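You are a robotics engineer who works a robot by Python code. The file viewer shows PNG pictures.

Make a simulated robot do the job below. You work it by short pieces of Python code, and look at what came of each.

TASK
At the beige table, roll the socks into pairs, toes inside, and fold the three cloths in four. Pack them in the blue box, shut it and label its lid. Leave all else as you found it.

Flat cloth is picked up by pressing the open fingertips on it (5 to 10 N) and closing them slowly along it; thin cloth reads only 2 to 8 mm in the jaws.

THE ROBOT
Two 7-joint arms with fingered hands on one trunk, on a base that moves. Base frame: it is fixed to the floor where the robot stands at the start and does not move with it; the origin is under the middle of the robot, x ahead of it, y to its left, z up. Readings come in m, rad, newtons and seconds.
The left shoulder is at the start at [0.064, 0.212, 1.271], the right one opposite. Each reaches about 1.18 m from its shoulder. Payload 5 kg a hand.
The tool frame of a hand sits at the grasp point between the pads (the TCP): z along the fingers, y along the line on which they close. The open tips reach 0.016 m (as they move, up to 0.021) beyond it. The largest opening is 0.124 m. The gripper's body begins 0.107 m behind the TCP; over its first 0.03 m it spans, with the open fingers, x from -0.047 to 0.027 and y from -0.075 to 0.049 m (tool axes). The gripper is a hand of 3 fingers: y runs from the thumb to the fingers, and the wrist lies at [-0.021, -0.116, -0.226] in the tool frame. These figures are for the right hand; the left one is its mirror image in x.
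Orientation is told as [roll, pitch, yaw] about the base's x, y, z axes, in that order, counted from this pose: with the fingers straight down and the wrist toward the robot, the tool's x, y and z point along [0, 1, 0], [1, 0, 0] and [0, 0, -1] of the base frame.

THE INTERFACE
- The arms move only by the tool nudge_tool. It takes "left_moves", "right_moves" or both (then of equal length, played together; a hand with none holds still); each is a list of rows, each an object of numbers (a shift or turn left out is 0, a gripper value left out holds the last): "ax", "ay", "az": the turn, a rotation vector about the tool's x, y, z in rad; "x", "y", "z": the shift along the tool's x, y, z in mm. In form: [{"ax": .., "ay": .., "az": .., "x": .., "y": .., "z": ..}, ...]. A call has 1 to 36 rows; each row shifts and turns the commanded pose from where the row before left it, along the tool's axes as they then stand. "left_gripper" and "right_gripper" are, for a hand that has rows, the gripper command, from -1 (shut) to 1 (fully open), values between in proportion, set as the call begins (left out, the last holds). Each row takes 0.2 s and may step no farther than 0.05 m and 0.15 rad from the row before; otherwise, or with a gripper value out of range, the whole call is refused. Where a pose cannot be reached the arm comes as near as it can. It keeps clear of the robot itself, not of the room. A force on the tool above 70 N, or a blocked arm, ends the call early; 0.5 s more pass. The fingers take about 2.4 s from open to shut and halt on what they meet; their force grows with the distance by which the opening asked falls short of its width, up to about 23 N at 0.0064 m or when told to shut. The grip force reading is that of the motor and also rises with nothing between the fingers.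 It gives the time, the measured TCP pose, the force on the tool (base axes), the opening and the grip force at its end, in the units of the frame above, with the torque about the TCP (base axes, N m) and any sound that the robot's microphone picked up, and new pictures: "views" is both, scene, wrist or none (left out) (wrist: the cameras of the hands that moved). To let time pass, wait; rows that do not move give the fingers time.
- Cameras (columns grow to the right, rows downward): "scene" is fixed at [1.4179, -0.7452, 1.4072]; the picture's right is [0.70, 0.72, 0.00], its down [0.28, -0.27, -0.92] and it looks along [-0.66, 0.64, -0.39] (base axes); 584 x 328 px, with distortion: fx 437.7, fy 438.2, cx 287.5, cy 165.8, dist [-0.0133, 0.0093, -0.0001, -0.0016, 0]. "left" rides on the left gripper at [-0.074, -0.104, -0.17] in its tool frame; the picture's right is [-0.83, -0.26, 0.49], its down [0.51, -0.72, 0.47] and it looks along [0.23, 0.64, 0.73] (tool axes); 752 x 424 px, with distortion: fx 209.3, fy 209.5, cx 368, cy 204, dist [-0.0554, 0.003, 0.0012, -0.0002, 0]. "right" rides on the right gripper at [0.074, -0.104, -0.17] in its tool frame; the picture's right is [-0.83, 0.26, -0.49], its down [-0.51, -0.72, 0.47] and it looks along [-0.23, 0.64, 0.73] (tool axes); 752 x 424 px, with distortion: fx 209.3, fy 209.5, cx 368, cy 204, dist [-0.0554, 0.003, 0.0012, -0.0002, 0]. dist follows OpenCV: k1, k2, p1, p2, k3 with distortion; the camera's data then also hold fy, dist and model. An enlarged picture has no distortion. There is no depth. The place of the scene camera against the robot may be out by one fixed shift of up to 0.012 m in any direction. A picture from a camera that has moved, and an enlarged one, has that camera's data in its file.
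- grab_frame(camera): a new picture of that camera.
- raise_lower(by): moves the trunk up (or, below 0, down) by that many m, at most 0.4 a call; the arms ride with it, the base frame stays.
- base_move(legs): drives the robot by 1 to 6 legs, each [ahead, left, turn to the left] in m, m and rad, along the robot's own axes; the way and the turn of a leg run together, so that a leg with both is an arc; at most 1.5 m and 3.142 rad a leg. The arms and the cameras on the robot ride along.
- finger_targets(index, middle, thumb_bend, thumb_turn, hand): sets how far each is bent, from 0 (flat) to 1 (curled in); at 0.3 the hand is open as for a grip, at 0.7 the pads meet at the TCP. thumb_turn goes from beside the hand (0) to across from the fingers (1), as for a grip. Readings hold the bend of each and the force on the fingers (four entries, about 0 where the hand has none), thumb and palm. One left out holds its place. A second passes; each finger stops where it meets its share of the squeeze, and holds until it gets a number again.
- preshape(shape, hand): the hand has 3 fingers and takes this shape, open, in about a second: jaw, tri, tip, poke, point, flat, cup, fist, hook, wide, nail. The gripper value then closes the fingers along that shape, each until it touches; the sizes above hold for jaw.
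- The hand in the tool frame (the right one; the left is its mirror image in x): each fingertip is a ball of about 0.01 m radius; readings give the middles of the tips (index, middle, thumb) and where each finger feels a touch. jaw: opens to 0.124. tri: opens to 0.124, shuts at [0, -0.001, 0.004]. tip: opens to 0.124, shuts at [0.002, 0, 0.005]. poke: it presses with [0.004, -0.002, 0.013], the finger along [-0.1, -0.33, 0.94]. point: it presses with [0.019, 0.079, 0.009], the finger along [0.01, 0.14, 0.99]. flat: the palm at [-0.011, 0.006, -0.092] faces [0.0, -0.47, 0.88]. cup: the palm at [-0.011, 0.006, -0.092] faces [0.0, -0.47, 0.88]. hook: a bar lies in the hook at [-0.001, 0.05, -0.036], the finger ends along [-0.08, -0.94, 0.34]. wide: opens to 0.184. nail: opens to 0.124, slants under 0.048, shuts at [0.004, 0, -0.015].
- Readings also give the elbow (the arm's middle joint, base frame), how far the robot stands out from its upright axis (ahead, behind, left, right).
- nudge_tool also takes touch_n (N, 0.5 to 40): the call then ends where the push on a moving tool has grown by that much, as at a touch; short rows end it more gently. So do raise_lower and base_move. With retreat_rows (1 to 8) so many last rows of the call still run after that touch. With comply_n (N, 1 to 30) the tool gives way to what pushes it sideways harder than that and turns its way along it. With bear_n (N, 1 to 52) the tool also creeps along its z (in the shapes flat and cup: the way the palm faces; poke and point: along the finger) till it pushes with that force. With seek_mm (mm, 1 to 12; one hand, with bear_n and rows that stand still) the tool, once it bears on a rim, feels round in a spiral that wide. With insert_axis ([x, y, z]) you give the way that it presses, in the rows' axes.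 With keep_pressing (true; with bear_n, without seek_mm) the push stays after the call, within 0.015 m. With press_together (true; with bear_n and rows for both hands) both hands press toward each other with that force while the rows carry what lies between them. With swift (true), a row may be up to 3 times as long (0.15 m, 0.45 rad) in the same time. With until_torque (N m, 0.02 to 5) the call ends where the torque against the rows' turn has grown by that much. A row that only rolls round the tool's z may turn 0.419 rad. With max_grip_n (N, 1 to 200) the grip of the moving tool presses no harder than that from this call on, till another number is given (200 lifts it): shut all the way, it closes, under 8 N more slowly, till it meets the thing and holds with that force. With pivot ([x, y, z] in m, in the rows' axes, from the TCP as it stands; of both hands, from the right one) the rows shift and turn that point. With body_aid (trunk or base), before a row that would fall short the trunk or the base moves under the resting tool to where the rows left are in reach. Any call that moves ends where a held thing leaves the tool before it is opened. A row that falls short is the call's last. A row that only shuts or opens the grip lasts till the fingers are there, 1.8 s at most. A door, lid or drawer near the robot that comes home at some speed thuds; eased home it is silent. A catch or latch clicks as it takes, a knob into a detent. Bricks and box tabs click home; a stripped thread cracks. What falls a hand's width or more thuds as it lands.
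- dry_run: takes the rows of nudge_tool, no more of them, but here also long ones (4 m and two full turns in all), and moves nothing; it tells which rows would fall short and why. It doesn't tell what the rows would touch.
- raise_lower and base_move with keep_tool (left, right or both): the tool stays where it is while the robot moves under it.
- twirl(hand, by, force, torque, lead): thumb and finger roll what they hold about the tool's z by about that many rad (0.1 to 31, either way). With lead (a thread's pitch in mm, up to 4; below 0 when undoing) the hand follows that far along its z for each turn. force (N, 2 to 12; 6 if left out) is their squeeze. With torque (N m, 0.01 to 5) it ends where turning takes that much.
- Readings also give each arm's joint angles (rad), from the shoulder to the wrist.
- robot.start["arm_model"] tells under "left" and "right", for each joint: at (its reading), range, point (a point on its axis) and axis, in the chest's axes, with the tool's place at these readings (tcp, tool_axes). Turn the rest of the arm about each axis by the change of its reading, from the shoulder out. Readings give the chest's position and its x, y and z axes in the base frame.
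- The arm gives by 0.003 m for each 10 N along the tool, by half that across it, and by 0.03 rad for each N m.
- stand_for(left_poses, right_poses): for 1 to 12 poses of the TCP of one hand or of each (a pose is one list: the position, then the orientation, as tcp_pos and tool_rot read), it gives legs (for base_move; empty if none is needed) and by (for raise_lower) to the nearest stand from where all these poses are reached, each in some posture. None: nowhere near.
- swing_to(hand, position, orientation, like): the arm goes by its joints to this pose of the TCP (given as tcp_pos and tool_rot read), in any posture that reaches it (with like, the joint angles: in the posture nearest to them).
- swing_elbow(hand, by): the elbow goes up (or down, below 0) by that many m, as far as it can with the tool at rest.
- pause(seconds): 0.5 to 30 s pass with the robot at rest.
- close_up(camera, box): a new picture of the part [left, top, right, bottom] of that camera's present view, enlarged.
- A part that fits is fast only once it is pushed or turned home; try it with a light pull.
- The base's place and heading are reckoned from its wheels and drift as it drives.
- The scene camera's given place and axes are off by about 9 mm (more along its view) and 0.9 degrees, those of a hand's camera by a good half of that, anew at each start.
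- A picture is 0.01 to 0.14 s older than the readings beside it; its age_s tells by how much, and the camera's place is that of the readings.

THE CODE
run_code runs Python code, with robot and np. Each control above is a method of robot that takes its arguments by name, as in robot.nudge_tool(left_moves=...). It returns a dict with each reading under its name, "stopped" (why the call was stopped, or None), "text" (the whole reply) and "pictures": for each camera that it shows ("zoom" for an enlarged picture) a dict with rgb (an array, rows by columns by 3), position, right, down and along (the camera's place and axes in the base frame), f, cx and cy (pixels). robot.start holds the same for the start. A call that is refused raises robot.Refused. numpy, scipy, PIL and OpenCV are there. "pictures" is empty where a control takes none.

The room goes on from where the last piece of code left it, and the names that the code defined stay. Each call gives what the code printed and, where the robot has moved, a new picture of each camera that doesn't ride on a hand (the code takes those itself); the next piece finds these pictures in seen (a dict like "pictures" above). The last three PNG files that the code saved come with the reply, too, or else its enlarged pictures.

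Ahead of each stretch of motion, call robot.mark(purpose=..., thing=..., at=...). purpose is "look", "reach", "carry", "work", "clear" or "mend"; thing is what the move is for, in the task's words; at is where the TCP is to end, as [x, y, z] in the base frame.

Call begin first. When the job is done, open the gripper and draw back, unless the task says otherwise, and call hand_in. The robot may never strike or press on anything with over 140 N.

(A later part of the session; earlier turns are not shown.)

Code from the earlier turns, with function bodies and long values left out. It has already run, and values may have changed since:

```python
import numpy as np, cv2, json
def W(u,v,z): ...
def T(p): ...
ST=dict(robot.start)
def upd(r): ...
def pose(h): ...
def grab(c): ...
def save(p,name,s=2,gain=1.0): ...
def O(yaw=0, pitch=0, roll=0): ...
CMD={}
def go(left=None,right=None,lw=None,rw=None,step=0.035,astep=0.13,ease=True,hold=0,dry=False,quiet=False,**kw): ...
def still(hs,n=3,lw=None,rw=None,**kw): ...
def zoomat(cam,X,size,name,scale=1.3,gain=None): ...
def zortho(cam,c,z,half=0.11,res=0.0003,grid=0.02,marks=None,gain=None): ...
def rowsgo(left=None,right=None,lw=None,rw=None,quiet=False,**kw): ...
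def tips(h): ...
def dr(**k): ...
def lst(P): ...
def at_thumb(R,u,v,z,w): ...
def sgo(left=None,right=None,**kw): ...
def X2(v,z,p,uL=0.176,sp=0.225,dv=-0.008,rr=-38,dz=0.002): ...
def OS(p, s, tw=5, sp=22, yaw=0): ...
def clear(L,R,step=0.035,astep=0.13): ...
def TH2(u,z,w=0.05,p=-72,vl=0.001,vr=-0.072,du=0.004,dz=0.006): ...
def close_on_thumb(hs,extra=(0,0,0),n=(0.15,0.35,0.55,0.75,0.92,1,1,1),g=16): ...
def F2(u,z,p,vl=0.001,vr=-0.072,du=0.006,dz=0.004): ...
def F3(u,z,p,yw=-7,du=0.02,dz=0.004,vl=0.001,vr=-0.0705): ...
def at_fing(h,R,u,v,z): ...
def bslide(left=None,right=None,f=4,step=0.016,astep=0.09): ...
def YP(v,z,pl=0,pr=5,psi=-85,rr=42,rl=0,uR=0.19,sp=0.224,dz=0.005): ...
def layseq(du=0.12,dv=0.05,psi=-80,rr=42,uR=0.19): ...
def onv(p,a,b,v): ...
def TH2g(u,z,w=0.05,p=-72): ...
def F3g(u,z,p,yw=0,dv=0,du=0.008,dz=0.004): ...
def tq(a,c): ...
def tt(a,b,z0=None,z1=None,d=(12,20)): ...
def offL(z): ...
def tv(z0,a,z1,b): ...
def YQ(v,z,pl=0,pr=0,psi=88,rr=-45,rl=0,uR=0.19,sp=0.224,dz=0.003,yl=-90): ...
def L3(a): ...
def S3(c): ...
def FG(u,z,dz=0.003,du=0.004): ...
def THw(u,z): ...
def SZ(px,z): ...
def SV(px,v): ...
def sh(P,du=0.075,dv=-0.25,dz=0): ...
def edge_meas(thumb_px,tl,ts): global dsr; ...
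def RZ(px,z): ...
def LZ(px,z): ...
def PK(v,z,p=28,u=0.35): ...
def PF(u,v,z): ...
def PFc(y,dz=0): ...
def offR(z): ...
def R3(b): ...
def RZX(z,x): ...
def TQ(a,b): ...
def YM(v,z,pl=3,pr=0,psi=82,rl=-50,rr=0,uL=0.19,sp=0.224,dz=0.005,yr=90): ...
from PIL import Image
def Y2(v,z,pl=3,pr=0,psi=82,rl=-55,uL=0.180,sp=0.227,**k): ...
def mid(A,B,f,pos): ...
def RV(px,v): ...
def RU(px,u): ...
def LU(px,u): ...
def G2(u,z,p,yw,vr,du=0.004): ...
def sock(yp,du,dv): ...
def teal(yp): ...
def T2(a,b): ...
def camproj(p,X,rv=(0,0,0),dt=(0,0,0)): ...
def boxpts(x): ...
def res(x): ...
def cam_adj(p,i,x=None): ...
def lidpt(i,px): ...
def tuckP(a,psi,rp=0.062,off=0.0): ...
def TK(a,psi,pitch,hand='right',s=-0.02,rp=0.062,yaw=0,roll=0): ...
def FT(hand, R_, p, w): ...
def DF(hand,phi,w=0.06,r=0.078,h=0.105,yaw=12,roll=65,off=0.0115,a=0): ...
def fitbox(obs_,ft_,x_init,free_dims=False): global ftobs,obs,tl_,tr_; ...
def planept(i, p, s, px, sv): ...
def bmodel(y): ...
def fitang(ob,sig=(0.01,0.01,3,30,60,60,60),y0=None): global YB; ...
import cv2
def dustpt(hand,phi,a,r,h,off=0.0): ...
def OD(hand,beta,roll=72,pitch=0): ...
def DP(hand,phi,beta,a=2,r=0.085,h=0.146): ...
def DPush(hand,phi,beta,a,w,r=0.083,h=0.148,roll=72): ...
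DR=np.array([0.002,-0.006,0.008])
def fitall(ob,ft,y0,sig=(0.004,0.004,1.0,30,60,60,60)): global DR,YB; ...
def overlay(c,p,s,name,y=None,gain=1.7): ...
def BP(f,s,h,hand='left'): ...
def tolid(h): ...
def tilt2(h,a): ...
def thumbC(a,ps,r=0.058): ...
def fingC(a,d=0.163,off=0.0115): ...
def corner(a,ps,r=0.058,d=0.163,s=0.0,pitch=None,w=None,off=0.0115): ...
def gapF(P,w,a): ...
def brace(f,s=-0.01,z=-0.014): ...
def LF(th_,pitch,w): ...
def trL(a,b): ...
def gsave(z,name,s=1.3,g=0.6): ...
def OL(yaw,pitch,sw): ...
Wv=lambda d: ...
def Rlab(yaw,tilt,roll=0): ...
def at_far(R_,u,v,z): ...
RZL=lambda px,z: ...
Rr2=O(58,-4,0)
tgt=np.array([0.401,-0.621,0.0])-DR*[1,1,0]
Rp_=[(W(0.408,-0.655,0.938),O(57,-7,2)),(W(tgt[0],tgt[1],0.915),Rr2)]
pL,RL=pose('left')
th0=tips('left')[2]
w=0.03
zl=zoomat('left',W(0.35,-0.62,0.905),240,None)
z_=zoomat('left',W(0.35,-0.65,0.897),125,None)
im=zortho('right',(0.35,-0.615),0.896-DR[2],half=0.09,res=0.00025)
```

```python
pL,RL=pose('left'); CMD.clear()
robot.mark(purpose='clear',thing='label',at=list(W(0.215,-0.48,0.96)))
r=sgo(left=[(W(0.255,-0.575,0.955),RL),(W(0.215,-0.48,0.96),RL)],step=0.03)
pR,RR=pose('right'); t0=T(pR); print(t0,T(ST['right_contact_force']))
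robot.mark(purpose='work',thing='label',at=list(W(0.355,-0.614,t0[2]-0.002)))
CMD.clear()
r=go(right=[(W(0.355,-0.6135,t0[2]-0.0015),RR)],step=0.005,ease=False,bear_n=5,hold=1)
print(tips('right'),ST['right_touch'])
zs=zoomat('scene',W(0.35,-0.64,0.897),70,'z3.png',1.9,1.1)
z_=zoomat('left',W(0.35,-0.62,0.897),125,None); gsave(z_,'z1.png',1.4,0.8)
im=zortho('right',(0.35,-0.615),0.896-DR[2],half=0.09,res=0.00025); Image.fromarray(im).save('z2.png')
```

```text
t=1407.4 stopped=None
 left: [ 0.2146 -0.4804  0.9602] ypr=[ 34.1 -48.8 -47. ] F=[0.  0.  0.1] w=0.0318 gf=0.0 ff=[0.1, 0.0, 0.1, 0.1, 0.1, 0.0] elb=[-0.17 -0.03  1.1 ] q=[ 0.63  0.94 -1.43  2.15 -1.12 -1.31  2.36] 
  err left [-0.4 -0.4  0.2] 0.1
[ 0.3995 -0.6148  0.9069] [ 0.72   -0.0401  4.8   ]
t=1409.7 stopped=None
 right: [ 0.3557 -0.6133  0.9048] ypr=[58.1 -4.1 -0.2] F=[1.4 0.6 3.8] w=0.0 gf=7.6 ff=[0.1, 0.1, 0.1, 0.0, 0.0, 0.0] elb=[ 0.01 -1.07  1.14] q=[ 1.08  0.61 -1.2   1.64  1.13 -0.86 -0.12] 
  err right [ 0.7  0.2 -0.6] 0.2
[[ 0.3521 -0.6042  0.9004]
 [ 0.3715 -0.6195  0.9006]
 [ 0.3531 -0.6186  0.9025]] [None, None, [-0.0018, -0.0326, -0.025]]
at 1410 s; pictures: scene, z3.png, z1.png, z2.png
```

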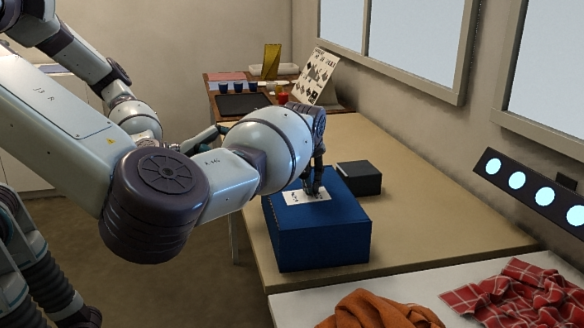

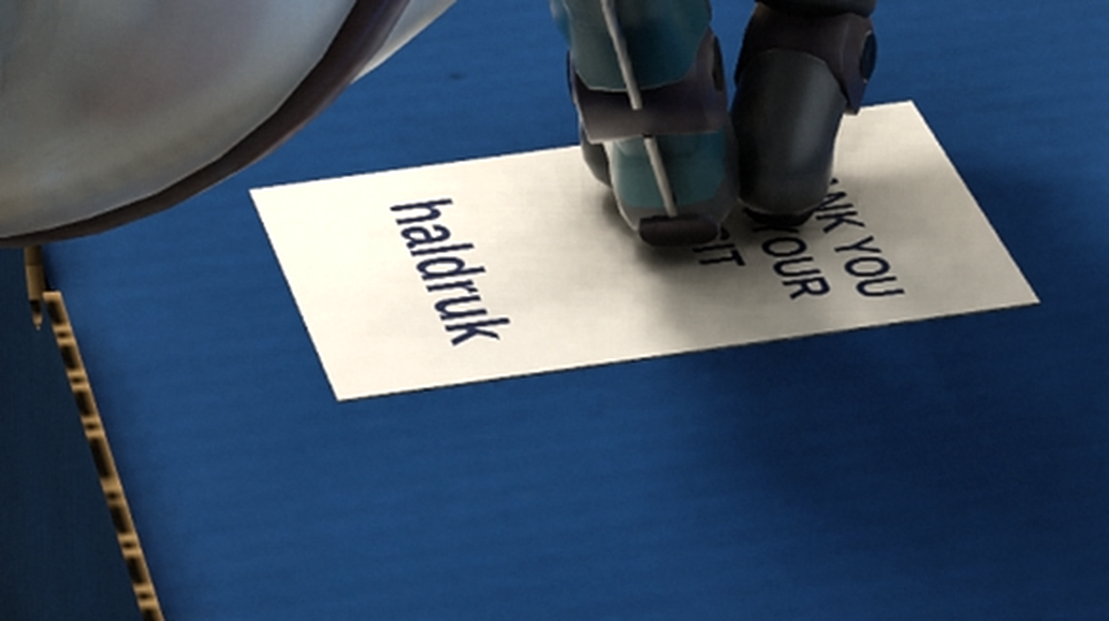

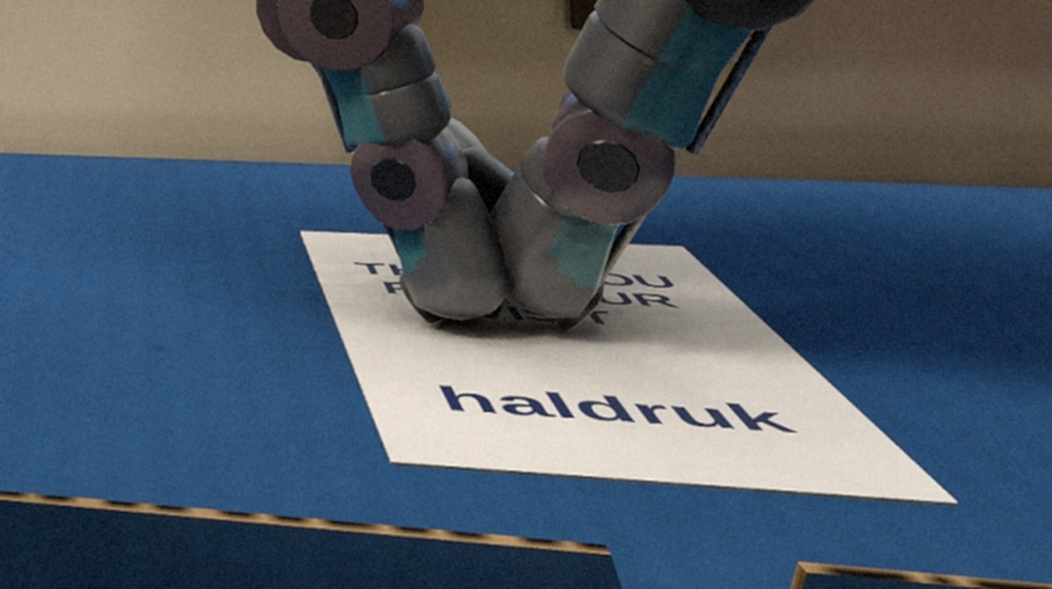

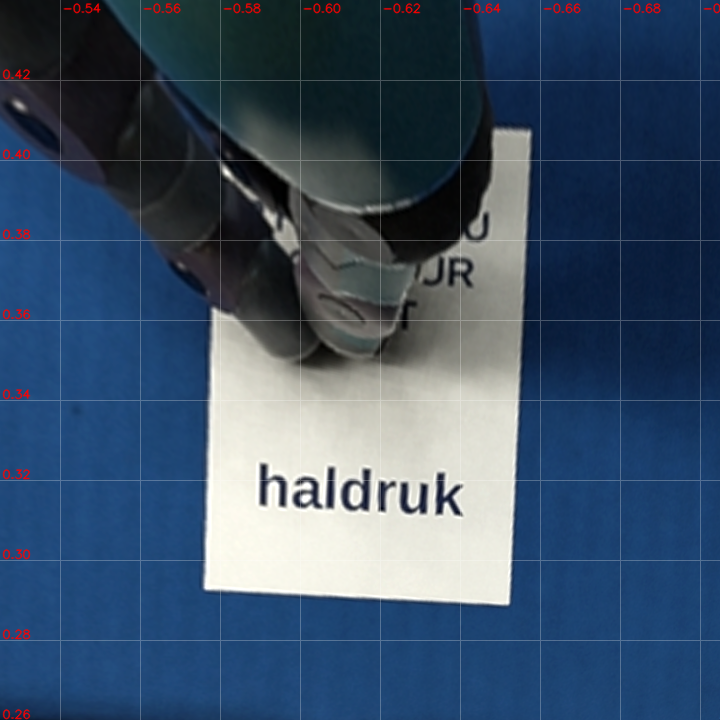

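```python
pR,RR=pose('right'); t0=T(pR); CMD.clear()
vc=lambda u:-0.616-0.044*(u-0.35)
zc_=lambda u:t0[2]+0.045*(u-t0[0])
P=lambda u,s:(W(u,vc(u)+s,zc_(u)),RR)
robot.mark(purpose='work',thing='label',at=list(P(0.298,0.016)[0]))
r=go(right=[P(0.299,0.0),P(0.298,-0.026),P(0.385,-0.026)],step=0.006,ease=False,bear_n=5)
dz=T(pose('right')[0])[2]-zc_(0.385); print('dz',dz)
zs=zoomat('scene',W(0.35,-0.64,0.897),70,'z3.png',1.9,1.1)
if not r['stopped'] and abs(dz)<0.004:
    CMD.clear(); t0=T(pose('right')[0])
    r=go(right=[P(0.387,0.016),P(0.298,0.016)],step=0.006,ease=False,bear_n=5,hold=1)
z_=zoomat('left',W(0.35,-0.62,0.897),125,None); gsave(z_,'z1.png',1.4,0.8)
im=zortho('right',(0.35,-0.615),0.896-DR[2],half=0.09,res=0.00025); Image.fromarray(im).save('z2.png')
```

```text
t=1415.8 stopped=None
 right: [ 0.3831 -0.6431  0.9062] ypr=[58.1 -4.   0. ] F=[-2.4 -0.5  5.7] w=0.0 gf=7.6 ff=[0.0, 0.0, 0.0, 0.0, 0.0, 0.0] elb=[ 0.01 -1.07  1.14] q=[ 1.08  0.62 -1.17  1.57  1.22 -0.87 -0.23] 
  err right [-1.9  0.4  0.1] 0.3
dz 8.189957160587014e-05
t=1420.9 stopped=None
 right: [ 0.2993 -0.597   0.9032] ypr=[58.1 -4.1 -0.2] F=[1.5 0.8 4.1] w=0.0 gf=7.4 ff=[0.0, 0.0, 0.1, 0.0, 0.0, 0.0] elb=[-0.01 -1.08  1.12] q=[ 1.    0.64 -1.18  1.79  1.   -0.9   0.01] 
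  err right [1.3 0.7 0.8] 0.0
at 1423 s; pictures: scene, z3.png, z1.png, z2.png
```

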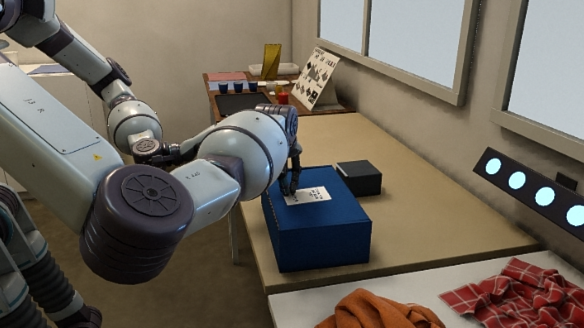

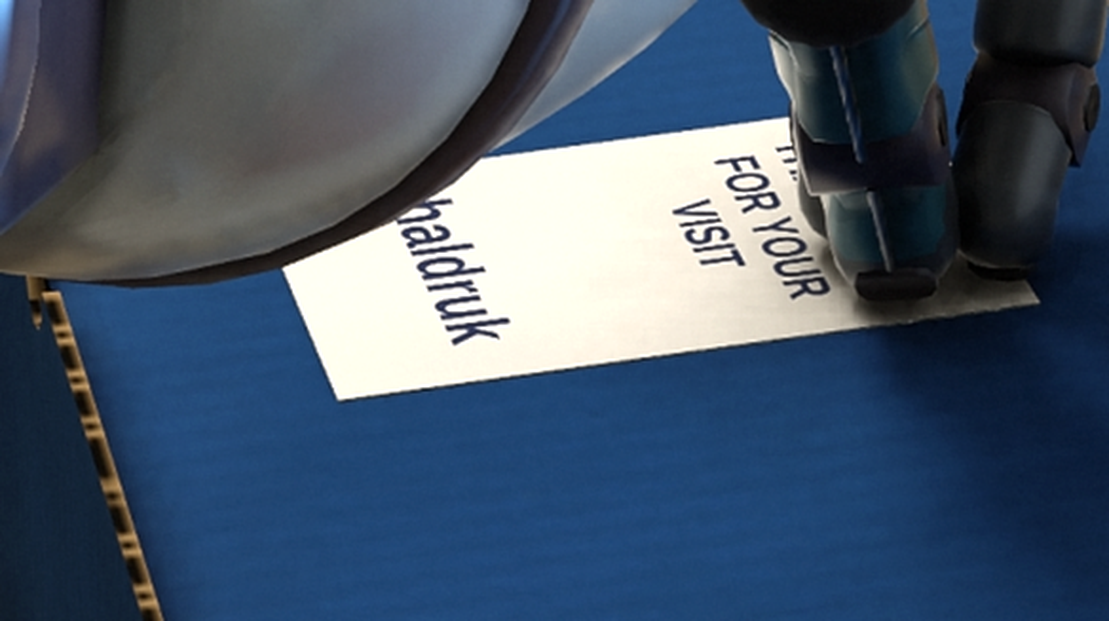

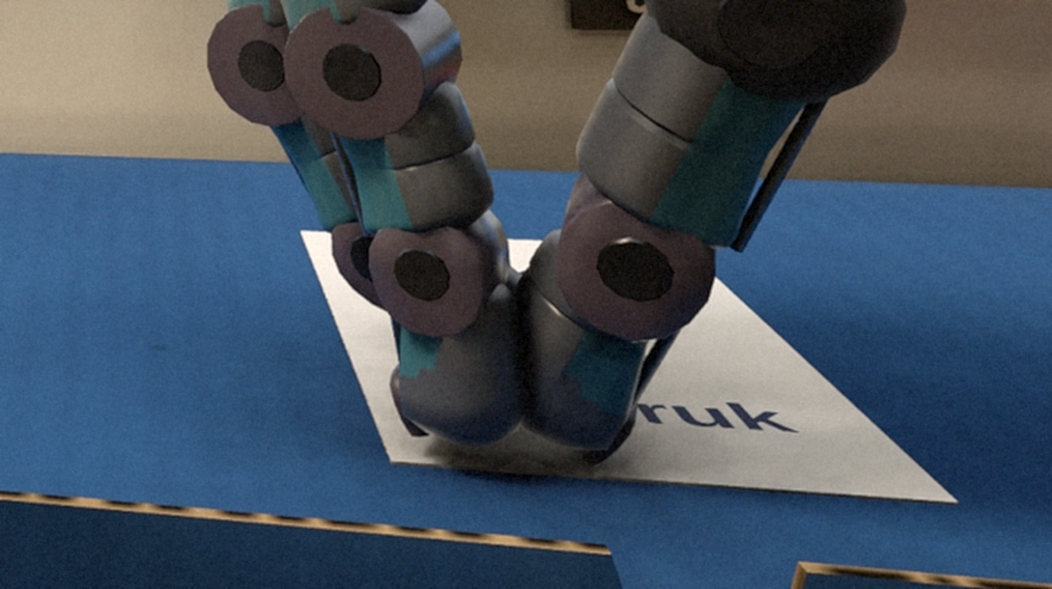

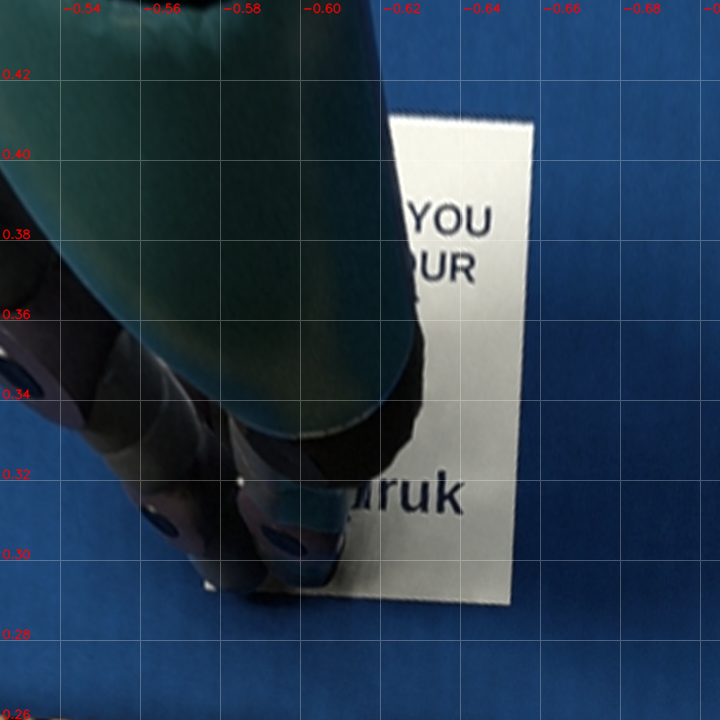

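```python
pR,RR=pose('right'); t0=T(pR); CMD.clear()
robot.mark(purpose='clear',thing='label',at=list(W(0.12,-0.78,1.08)))
r=sgo(right=[(W(t0[0],t0[1]-0.002,t0[2]+0.025),RR),(W(0.275,-0.665,0.985),O(50,-8,0))],step=[0.012,0.03])
zs=zoomat('scene',W(0.35,-0.64,0.897),70,'z3.png',1.9,1.1)
z_=zoomat('left',W(0.35,-0.62,0.897),110,None); gsave(z_,'z1.png',1.4,0.8)
save(grab('right'),'z2.png',1.6,1.1)
```

```text
t=1425.4 stopped=None
 right: [ 0.2746 -0.6649  0.9834] ypr=[50.1 -7.8  0. ] F=[ 0.4 -0.1  0. ] w=0.0 gf=8.2 ff=[0.0, 0.0, 0.1, 0.1, 0.0, 0.0] elb=[-0.06 -1.15  1.15] q=[ 0.97  0.82 -1.07  2.02  0.96 -0.93  0.19] 
  err right [-0.4  0.1 -1.6] 0.2
at 1428 s; pictures: scene, z3.png, z1.png, z2.png
```

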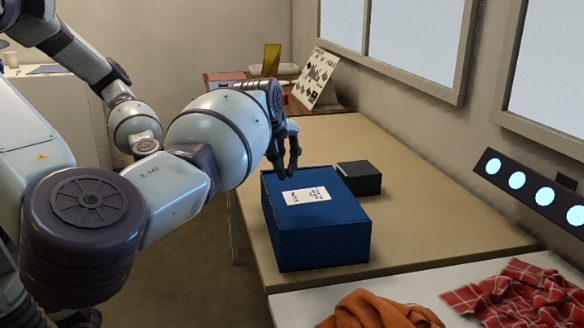

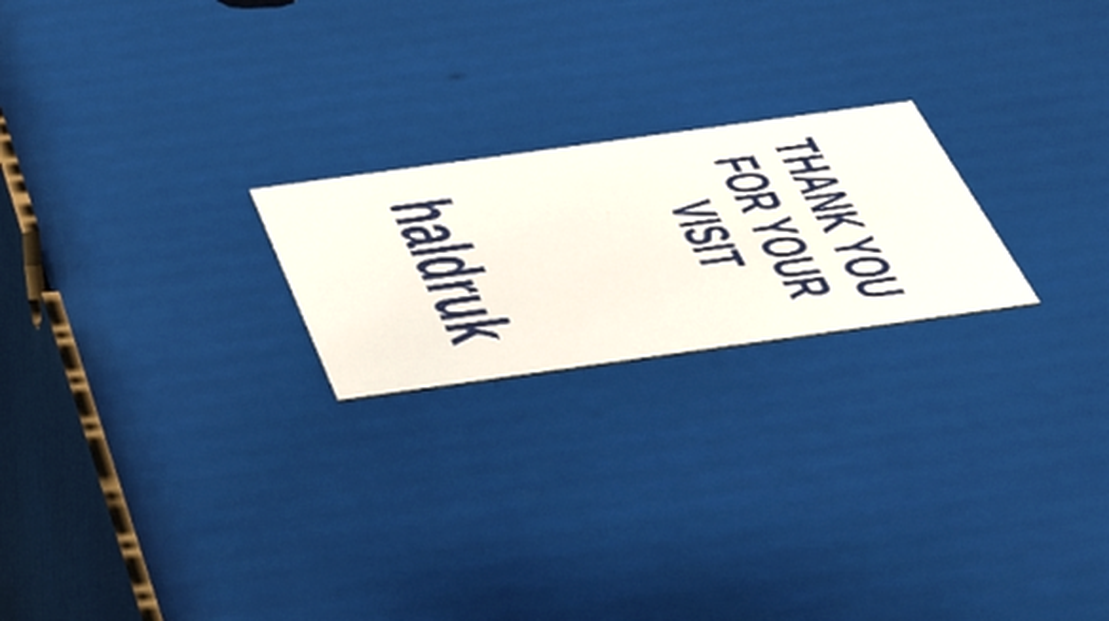

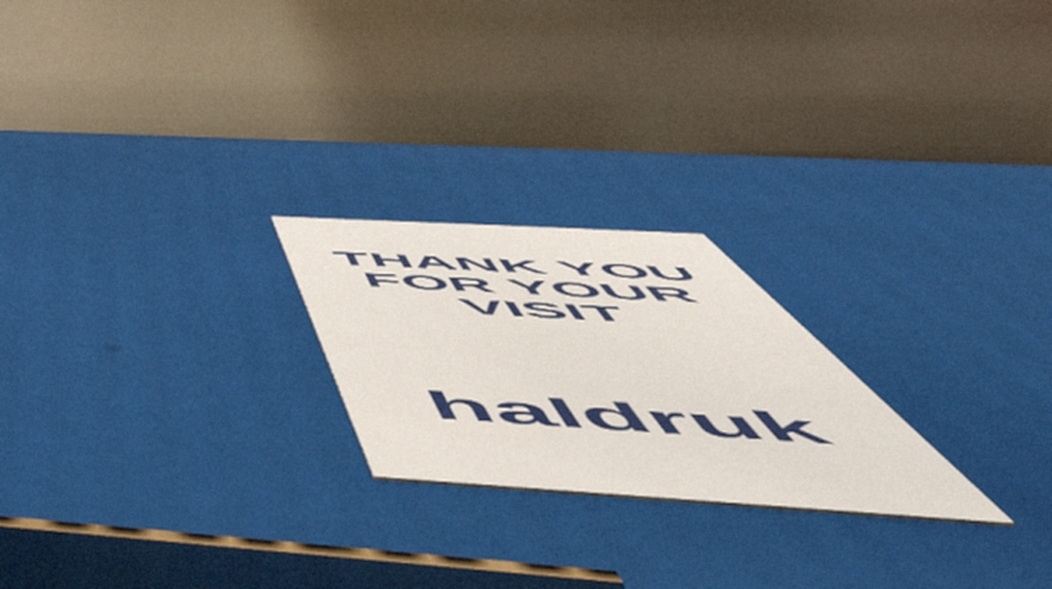

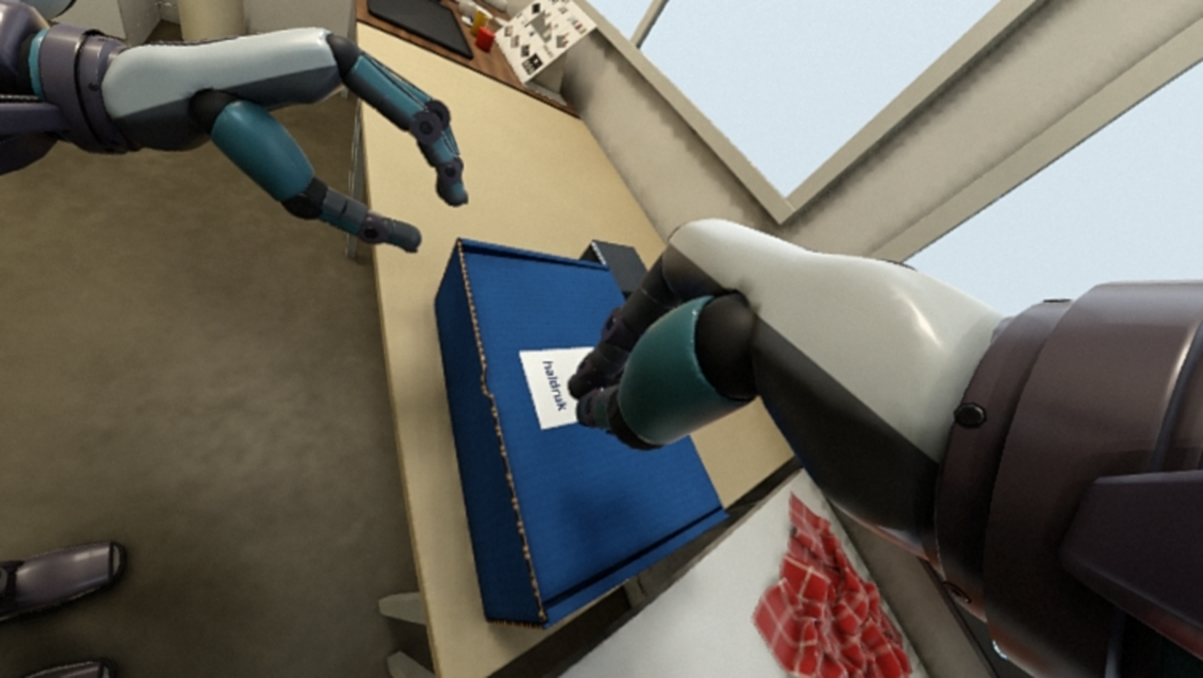

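```python
z_=zoomat('left',W(0.30,-0.60,0.893),60,None); gsave(z_,'z1.png',1.5,0.8)
z_=zoomat('right',W(0.27,-0.77,0.89),130,None); gsave(z_,'z2.png',1.4,0.7)
z_=zoomat('scene',W(0.37,-0.62,0.86),170,None); gsave(z_,'z3.png',1.9,0.8)
```

```text
at 1433 s; pictures: z1.png, z2.png, z3.png
```

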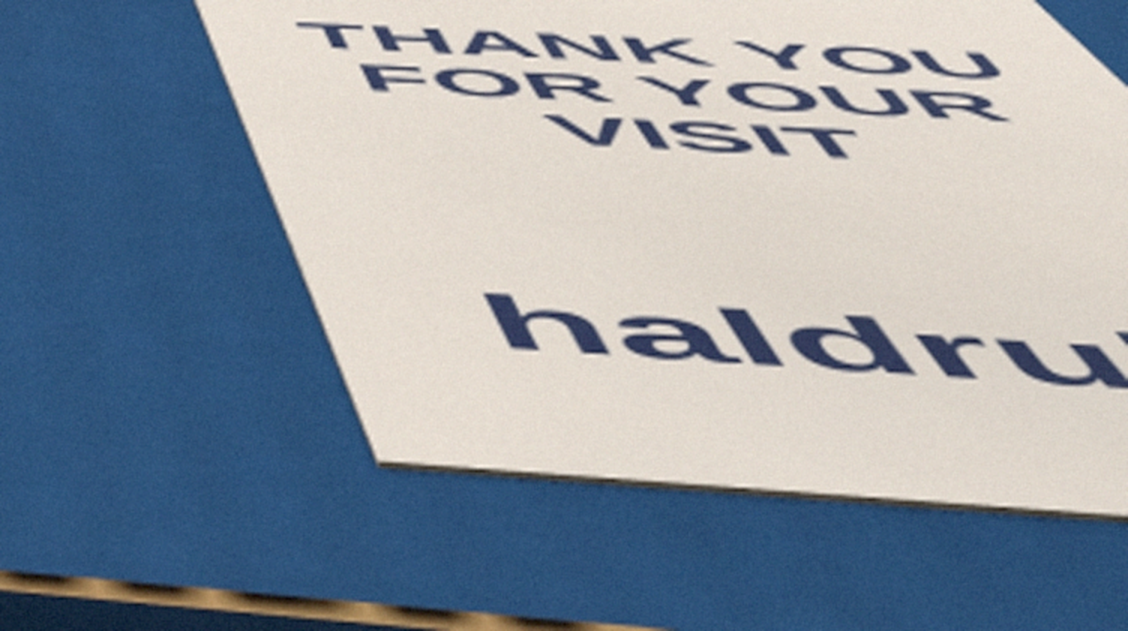

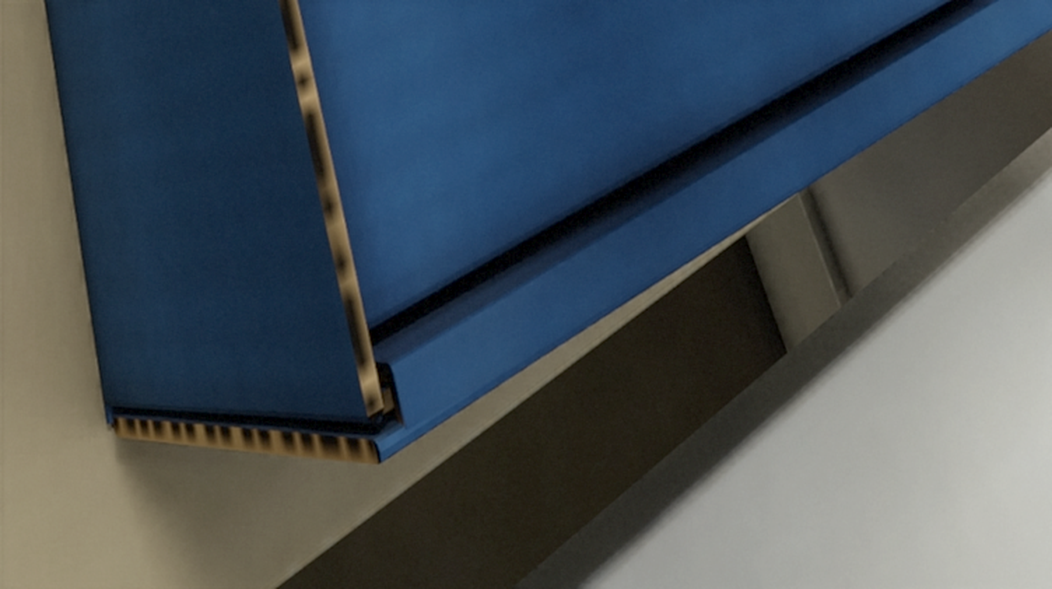

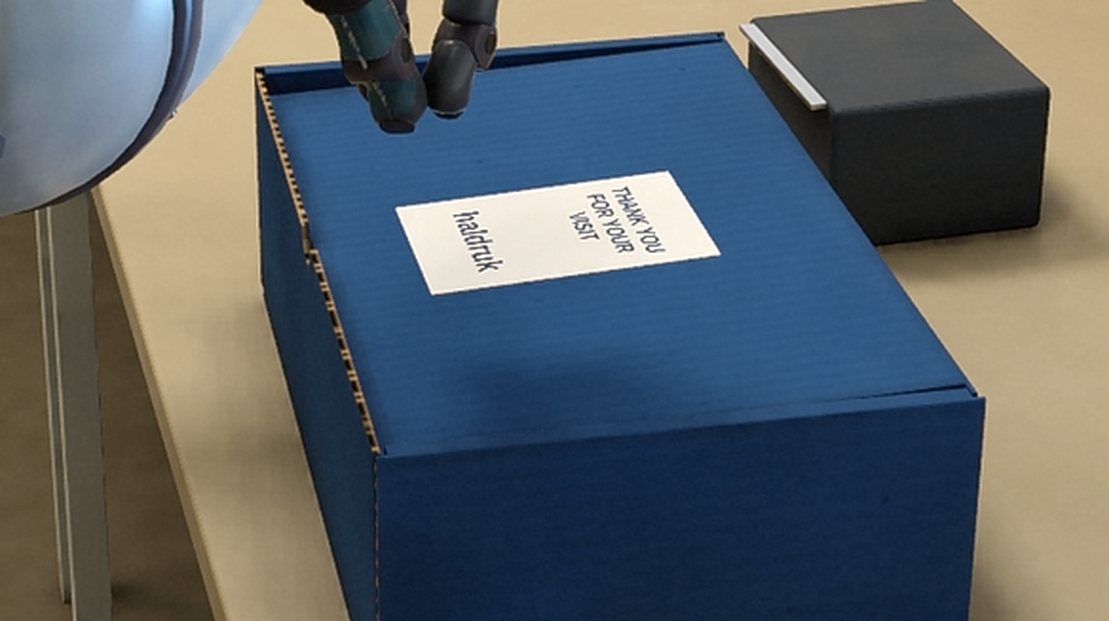

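```python
CMD.clear()
Lq=[(W(0.13,-0.40,1.05),O(10,-42,-20))]; Rq=[(W(0.15,-0.77,1.09),O(25,-20,0))]
print(dr(left=Lq,right=Rq),clear(Lq,Rq)[-1])
robot.mark(purpose='clear',thing='blue box',at=list(Rq[0][0]))
r=sgo(left=Lq,right=Rq,lw=0.124,rw=0.124,step=0.02,astep=0.07,hold=2)
s1=zoomat('scene',W(0.37,-0.62,0.86),200,None)
r=upd(robot.pause(seconds=5))
s2=zoomat('scene',W(0.37,-0.62,0.86),200,None); gsave(s2,'z3.png',1.9,0.8)
d=cv2.GaussianBlur(s1['rgb'].astype(np.float32)-s2['rgb'].astype(np.float32),(0,0),1.5); print(np.abs(d).max(),ST['left_gripper_width'],ST['right_gripper_width'])
save(grab('left'),'a.png',1.5,1.3); save(grab('right'),'b.png',1.5,1.1)
```

```text
7 rows: left hand would fall short: row 6, 7 (row 6: joint 4 at its end (1 is at the shoulder); short by 0.01 m and 0.017 rad; no clear posture reaches the last pose from here; it does with the base -0.071 m ahead and 0.071 to the left; it does with the tool turned by [0.209, -0.14, 0.07] rad about the base axes; with body_aid t 0.34
NOT RUN: 11 rows: left hand would fall short: row 10, 11 (row 10: joint 4 at its end (1 is at the shoulder); short by 0.015 m and 0.035 rad; no clear posture reaches the last pose from here; it does with the base -0.071 m ahead and 0.071 to the left; it does with the tool turned by [0.209, -0.14, 0.07] rad about the base axes; with body_
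7.398685 0.0318 0.0
at 1443 s; pictures: scene, z3.png, a.png, b.png
```

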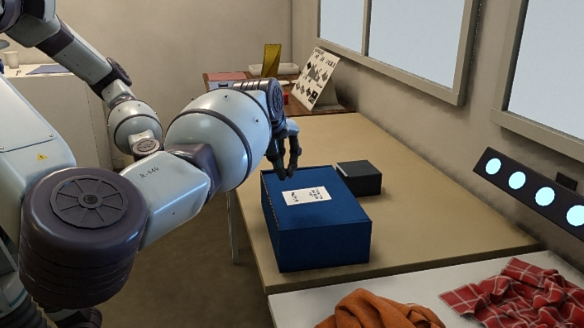

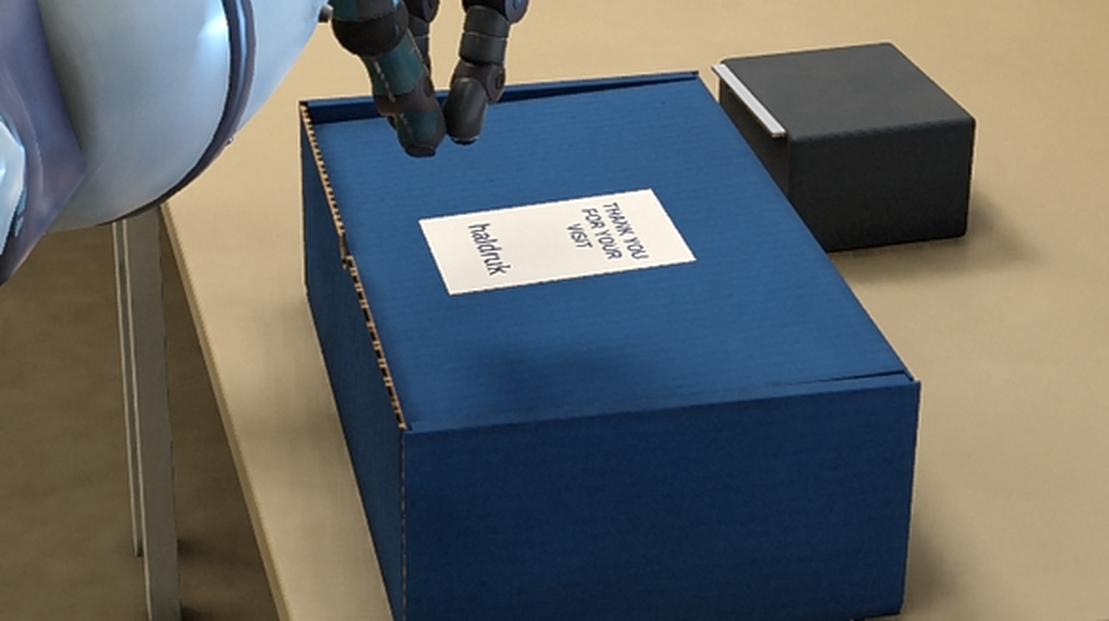

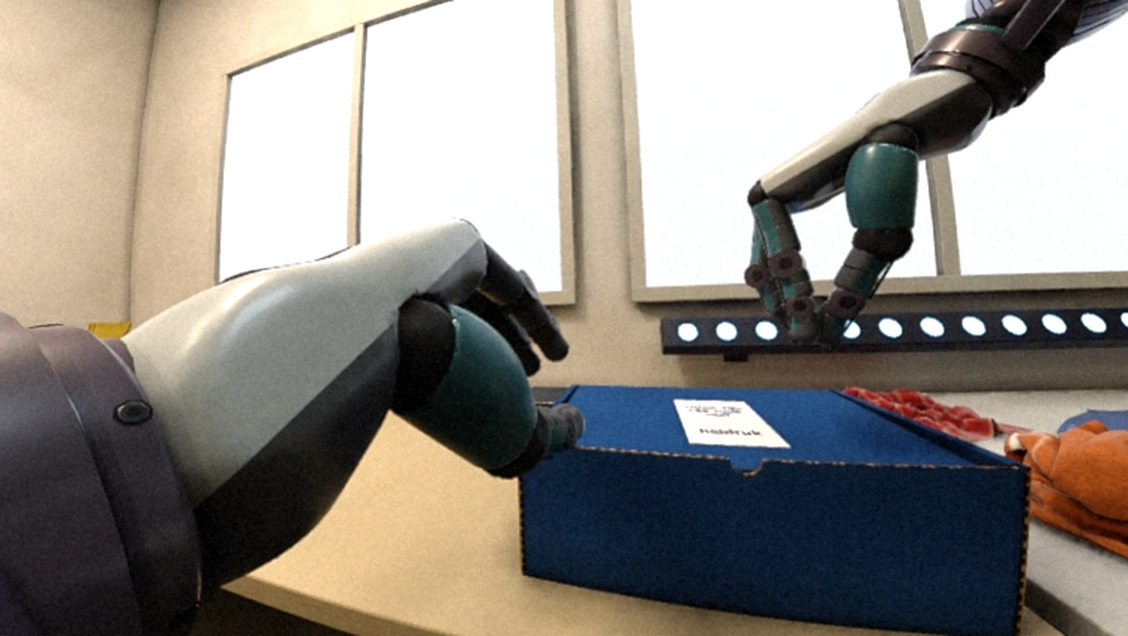

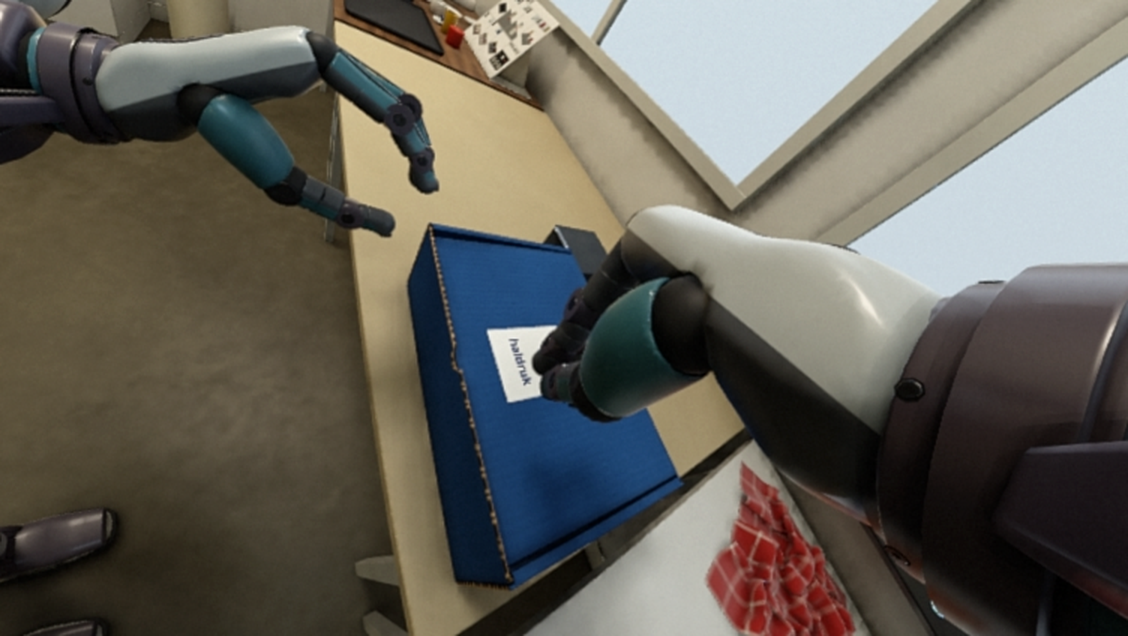

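```python
CMD.clear()
Lq=[(W(0.18,-0.32,1.03),O(8,-42,-25))]; Rq=[(W(0.20,-0.80,1.09),O(35,-15,0))]
robot.mark(purpose='clear',thing='blue box',at=list(Rq[0][0]))
r=sgo(left=Lq,right=Rq,lw=0.124,rw=0.124,step=0.02,astep=0.07,hold=2)
print(ST['left_gripper_width'],ST['right_gripper_width'])
save(robot.start['pictures']['scene'],'a.png',1.9); save(grab('scene'),'c.png',1.9); save(grab('right'),'b.png',1.5,1.1)
```

```text
t=1446.5 stopped=None
 left: [ 0.1795 -0.3193  1.0295] ypr=[  8.2 -42.3 -25.2] F=[-0.2 -0.1 -0.1] w=0.1162 gf=0.0 ff=[0.0, 0.0, 0.0, 0.0, 0.0, 0.0] elb=[-0.27  0.08  1.32] q=[ 0.7   1.5  -1.35  2.37 -0.93 -0.86  2.41]
 right: [ 0.1992 -0.8001  1.0898] ypr=[ 35.  -15.1  -0.1] F=[ 0.4 -0.8  0.9] w=0.1221 gf=0.1 ff=[0.0, 0.1, 0.0, 0.0, 0.0, 0.1] elb=[-0.2  -1.27  1.26] q=[ 0.84  1.26 -0.86  2.37  0.88 -0.81  0.55] 
  err left [-0.5  0.7 -0.5] 0.3
  err right [-0.8 -0.1 -0.2] 0.1
0.1162 0.1221
at 1448 s; pictures: scene, a.png, c.png, b.png
```

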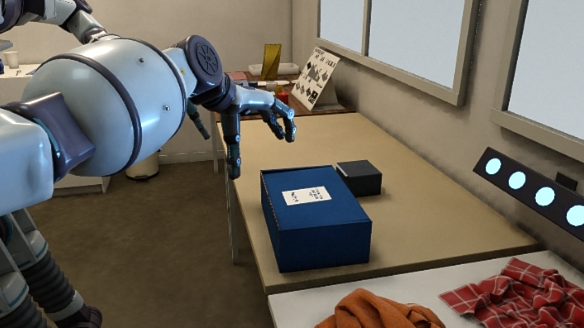

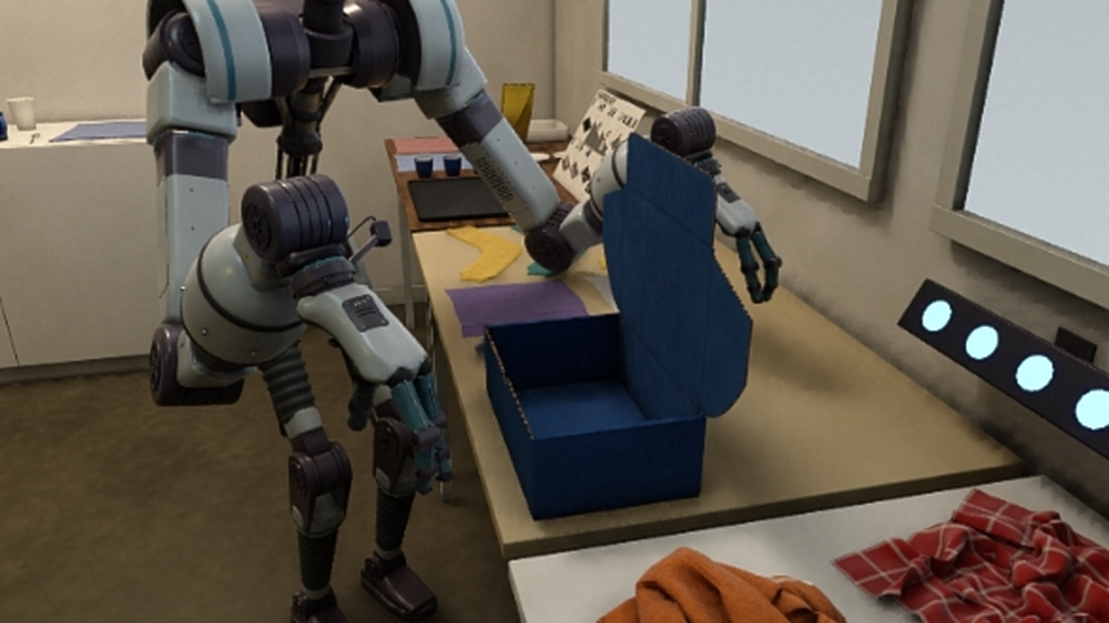

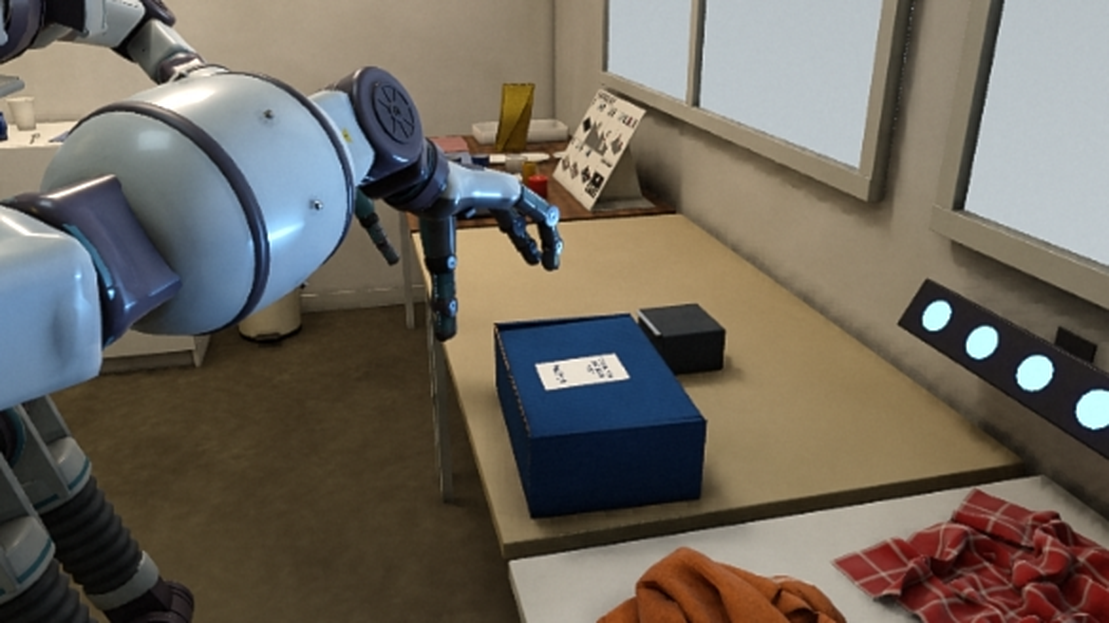

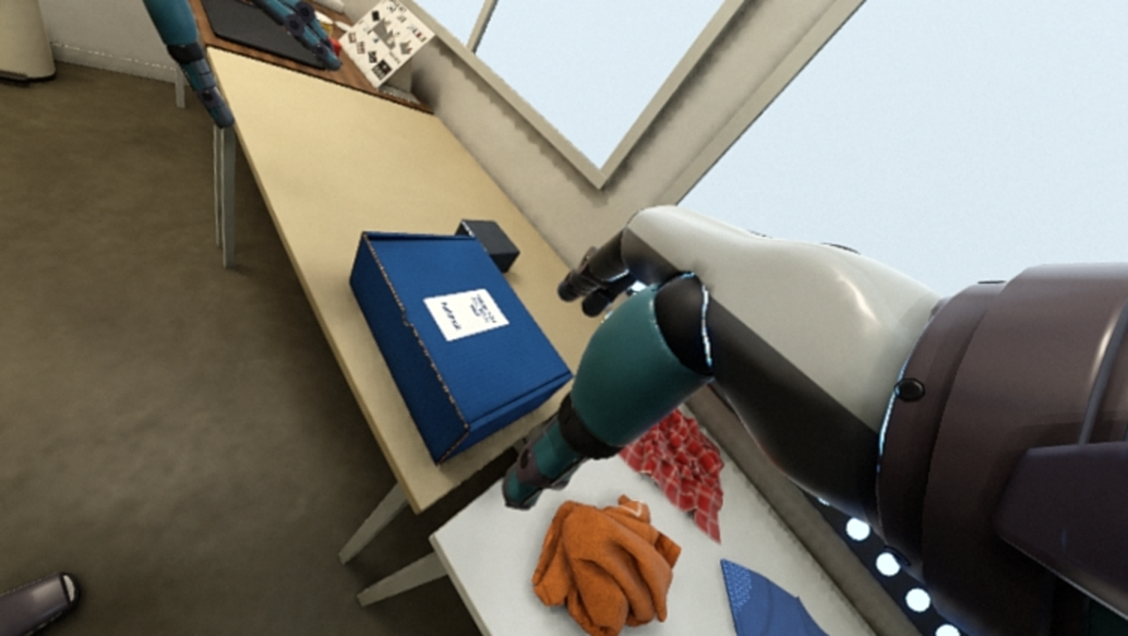

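Request:
hand_in()

```text
Handed in.
```

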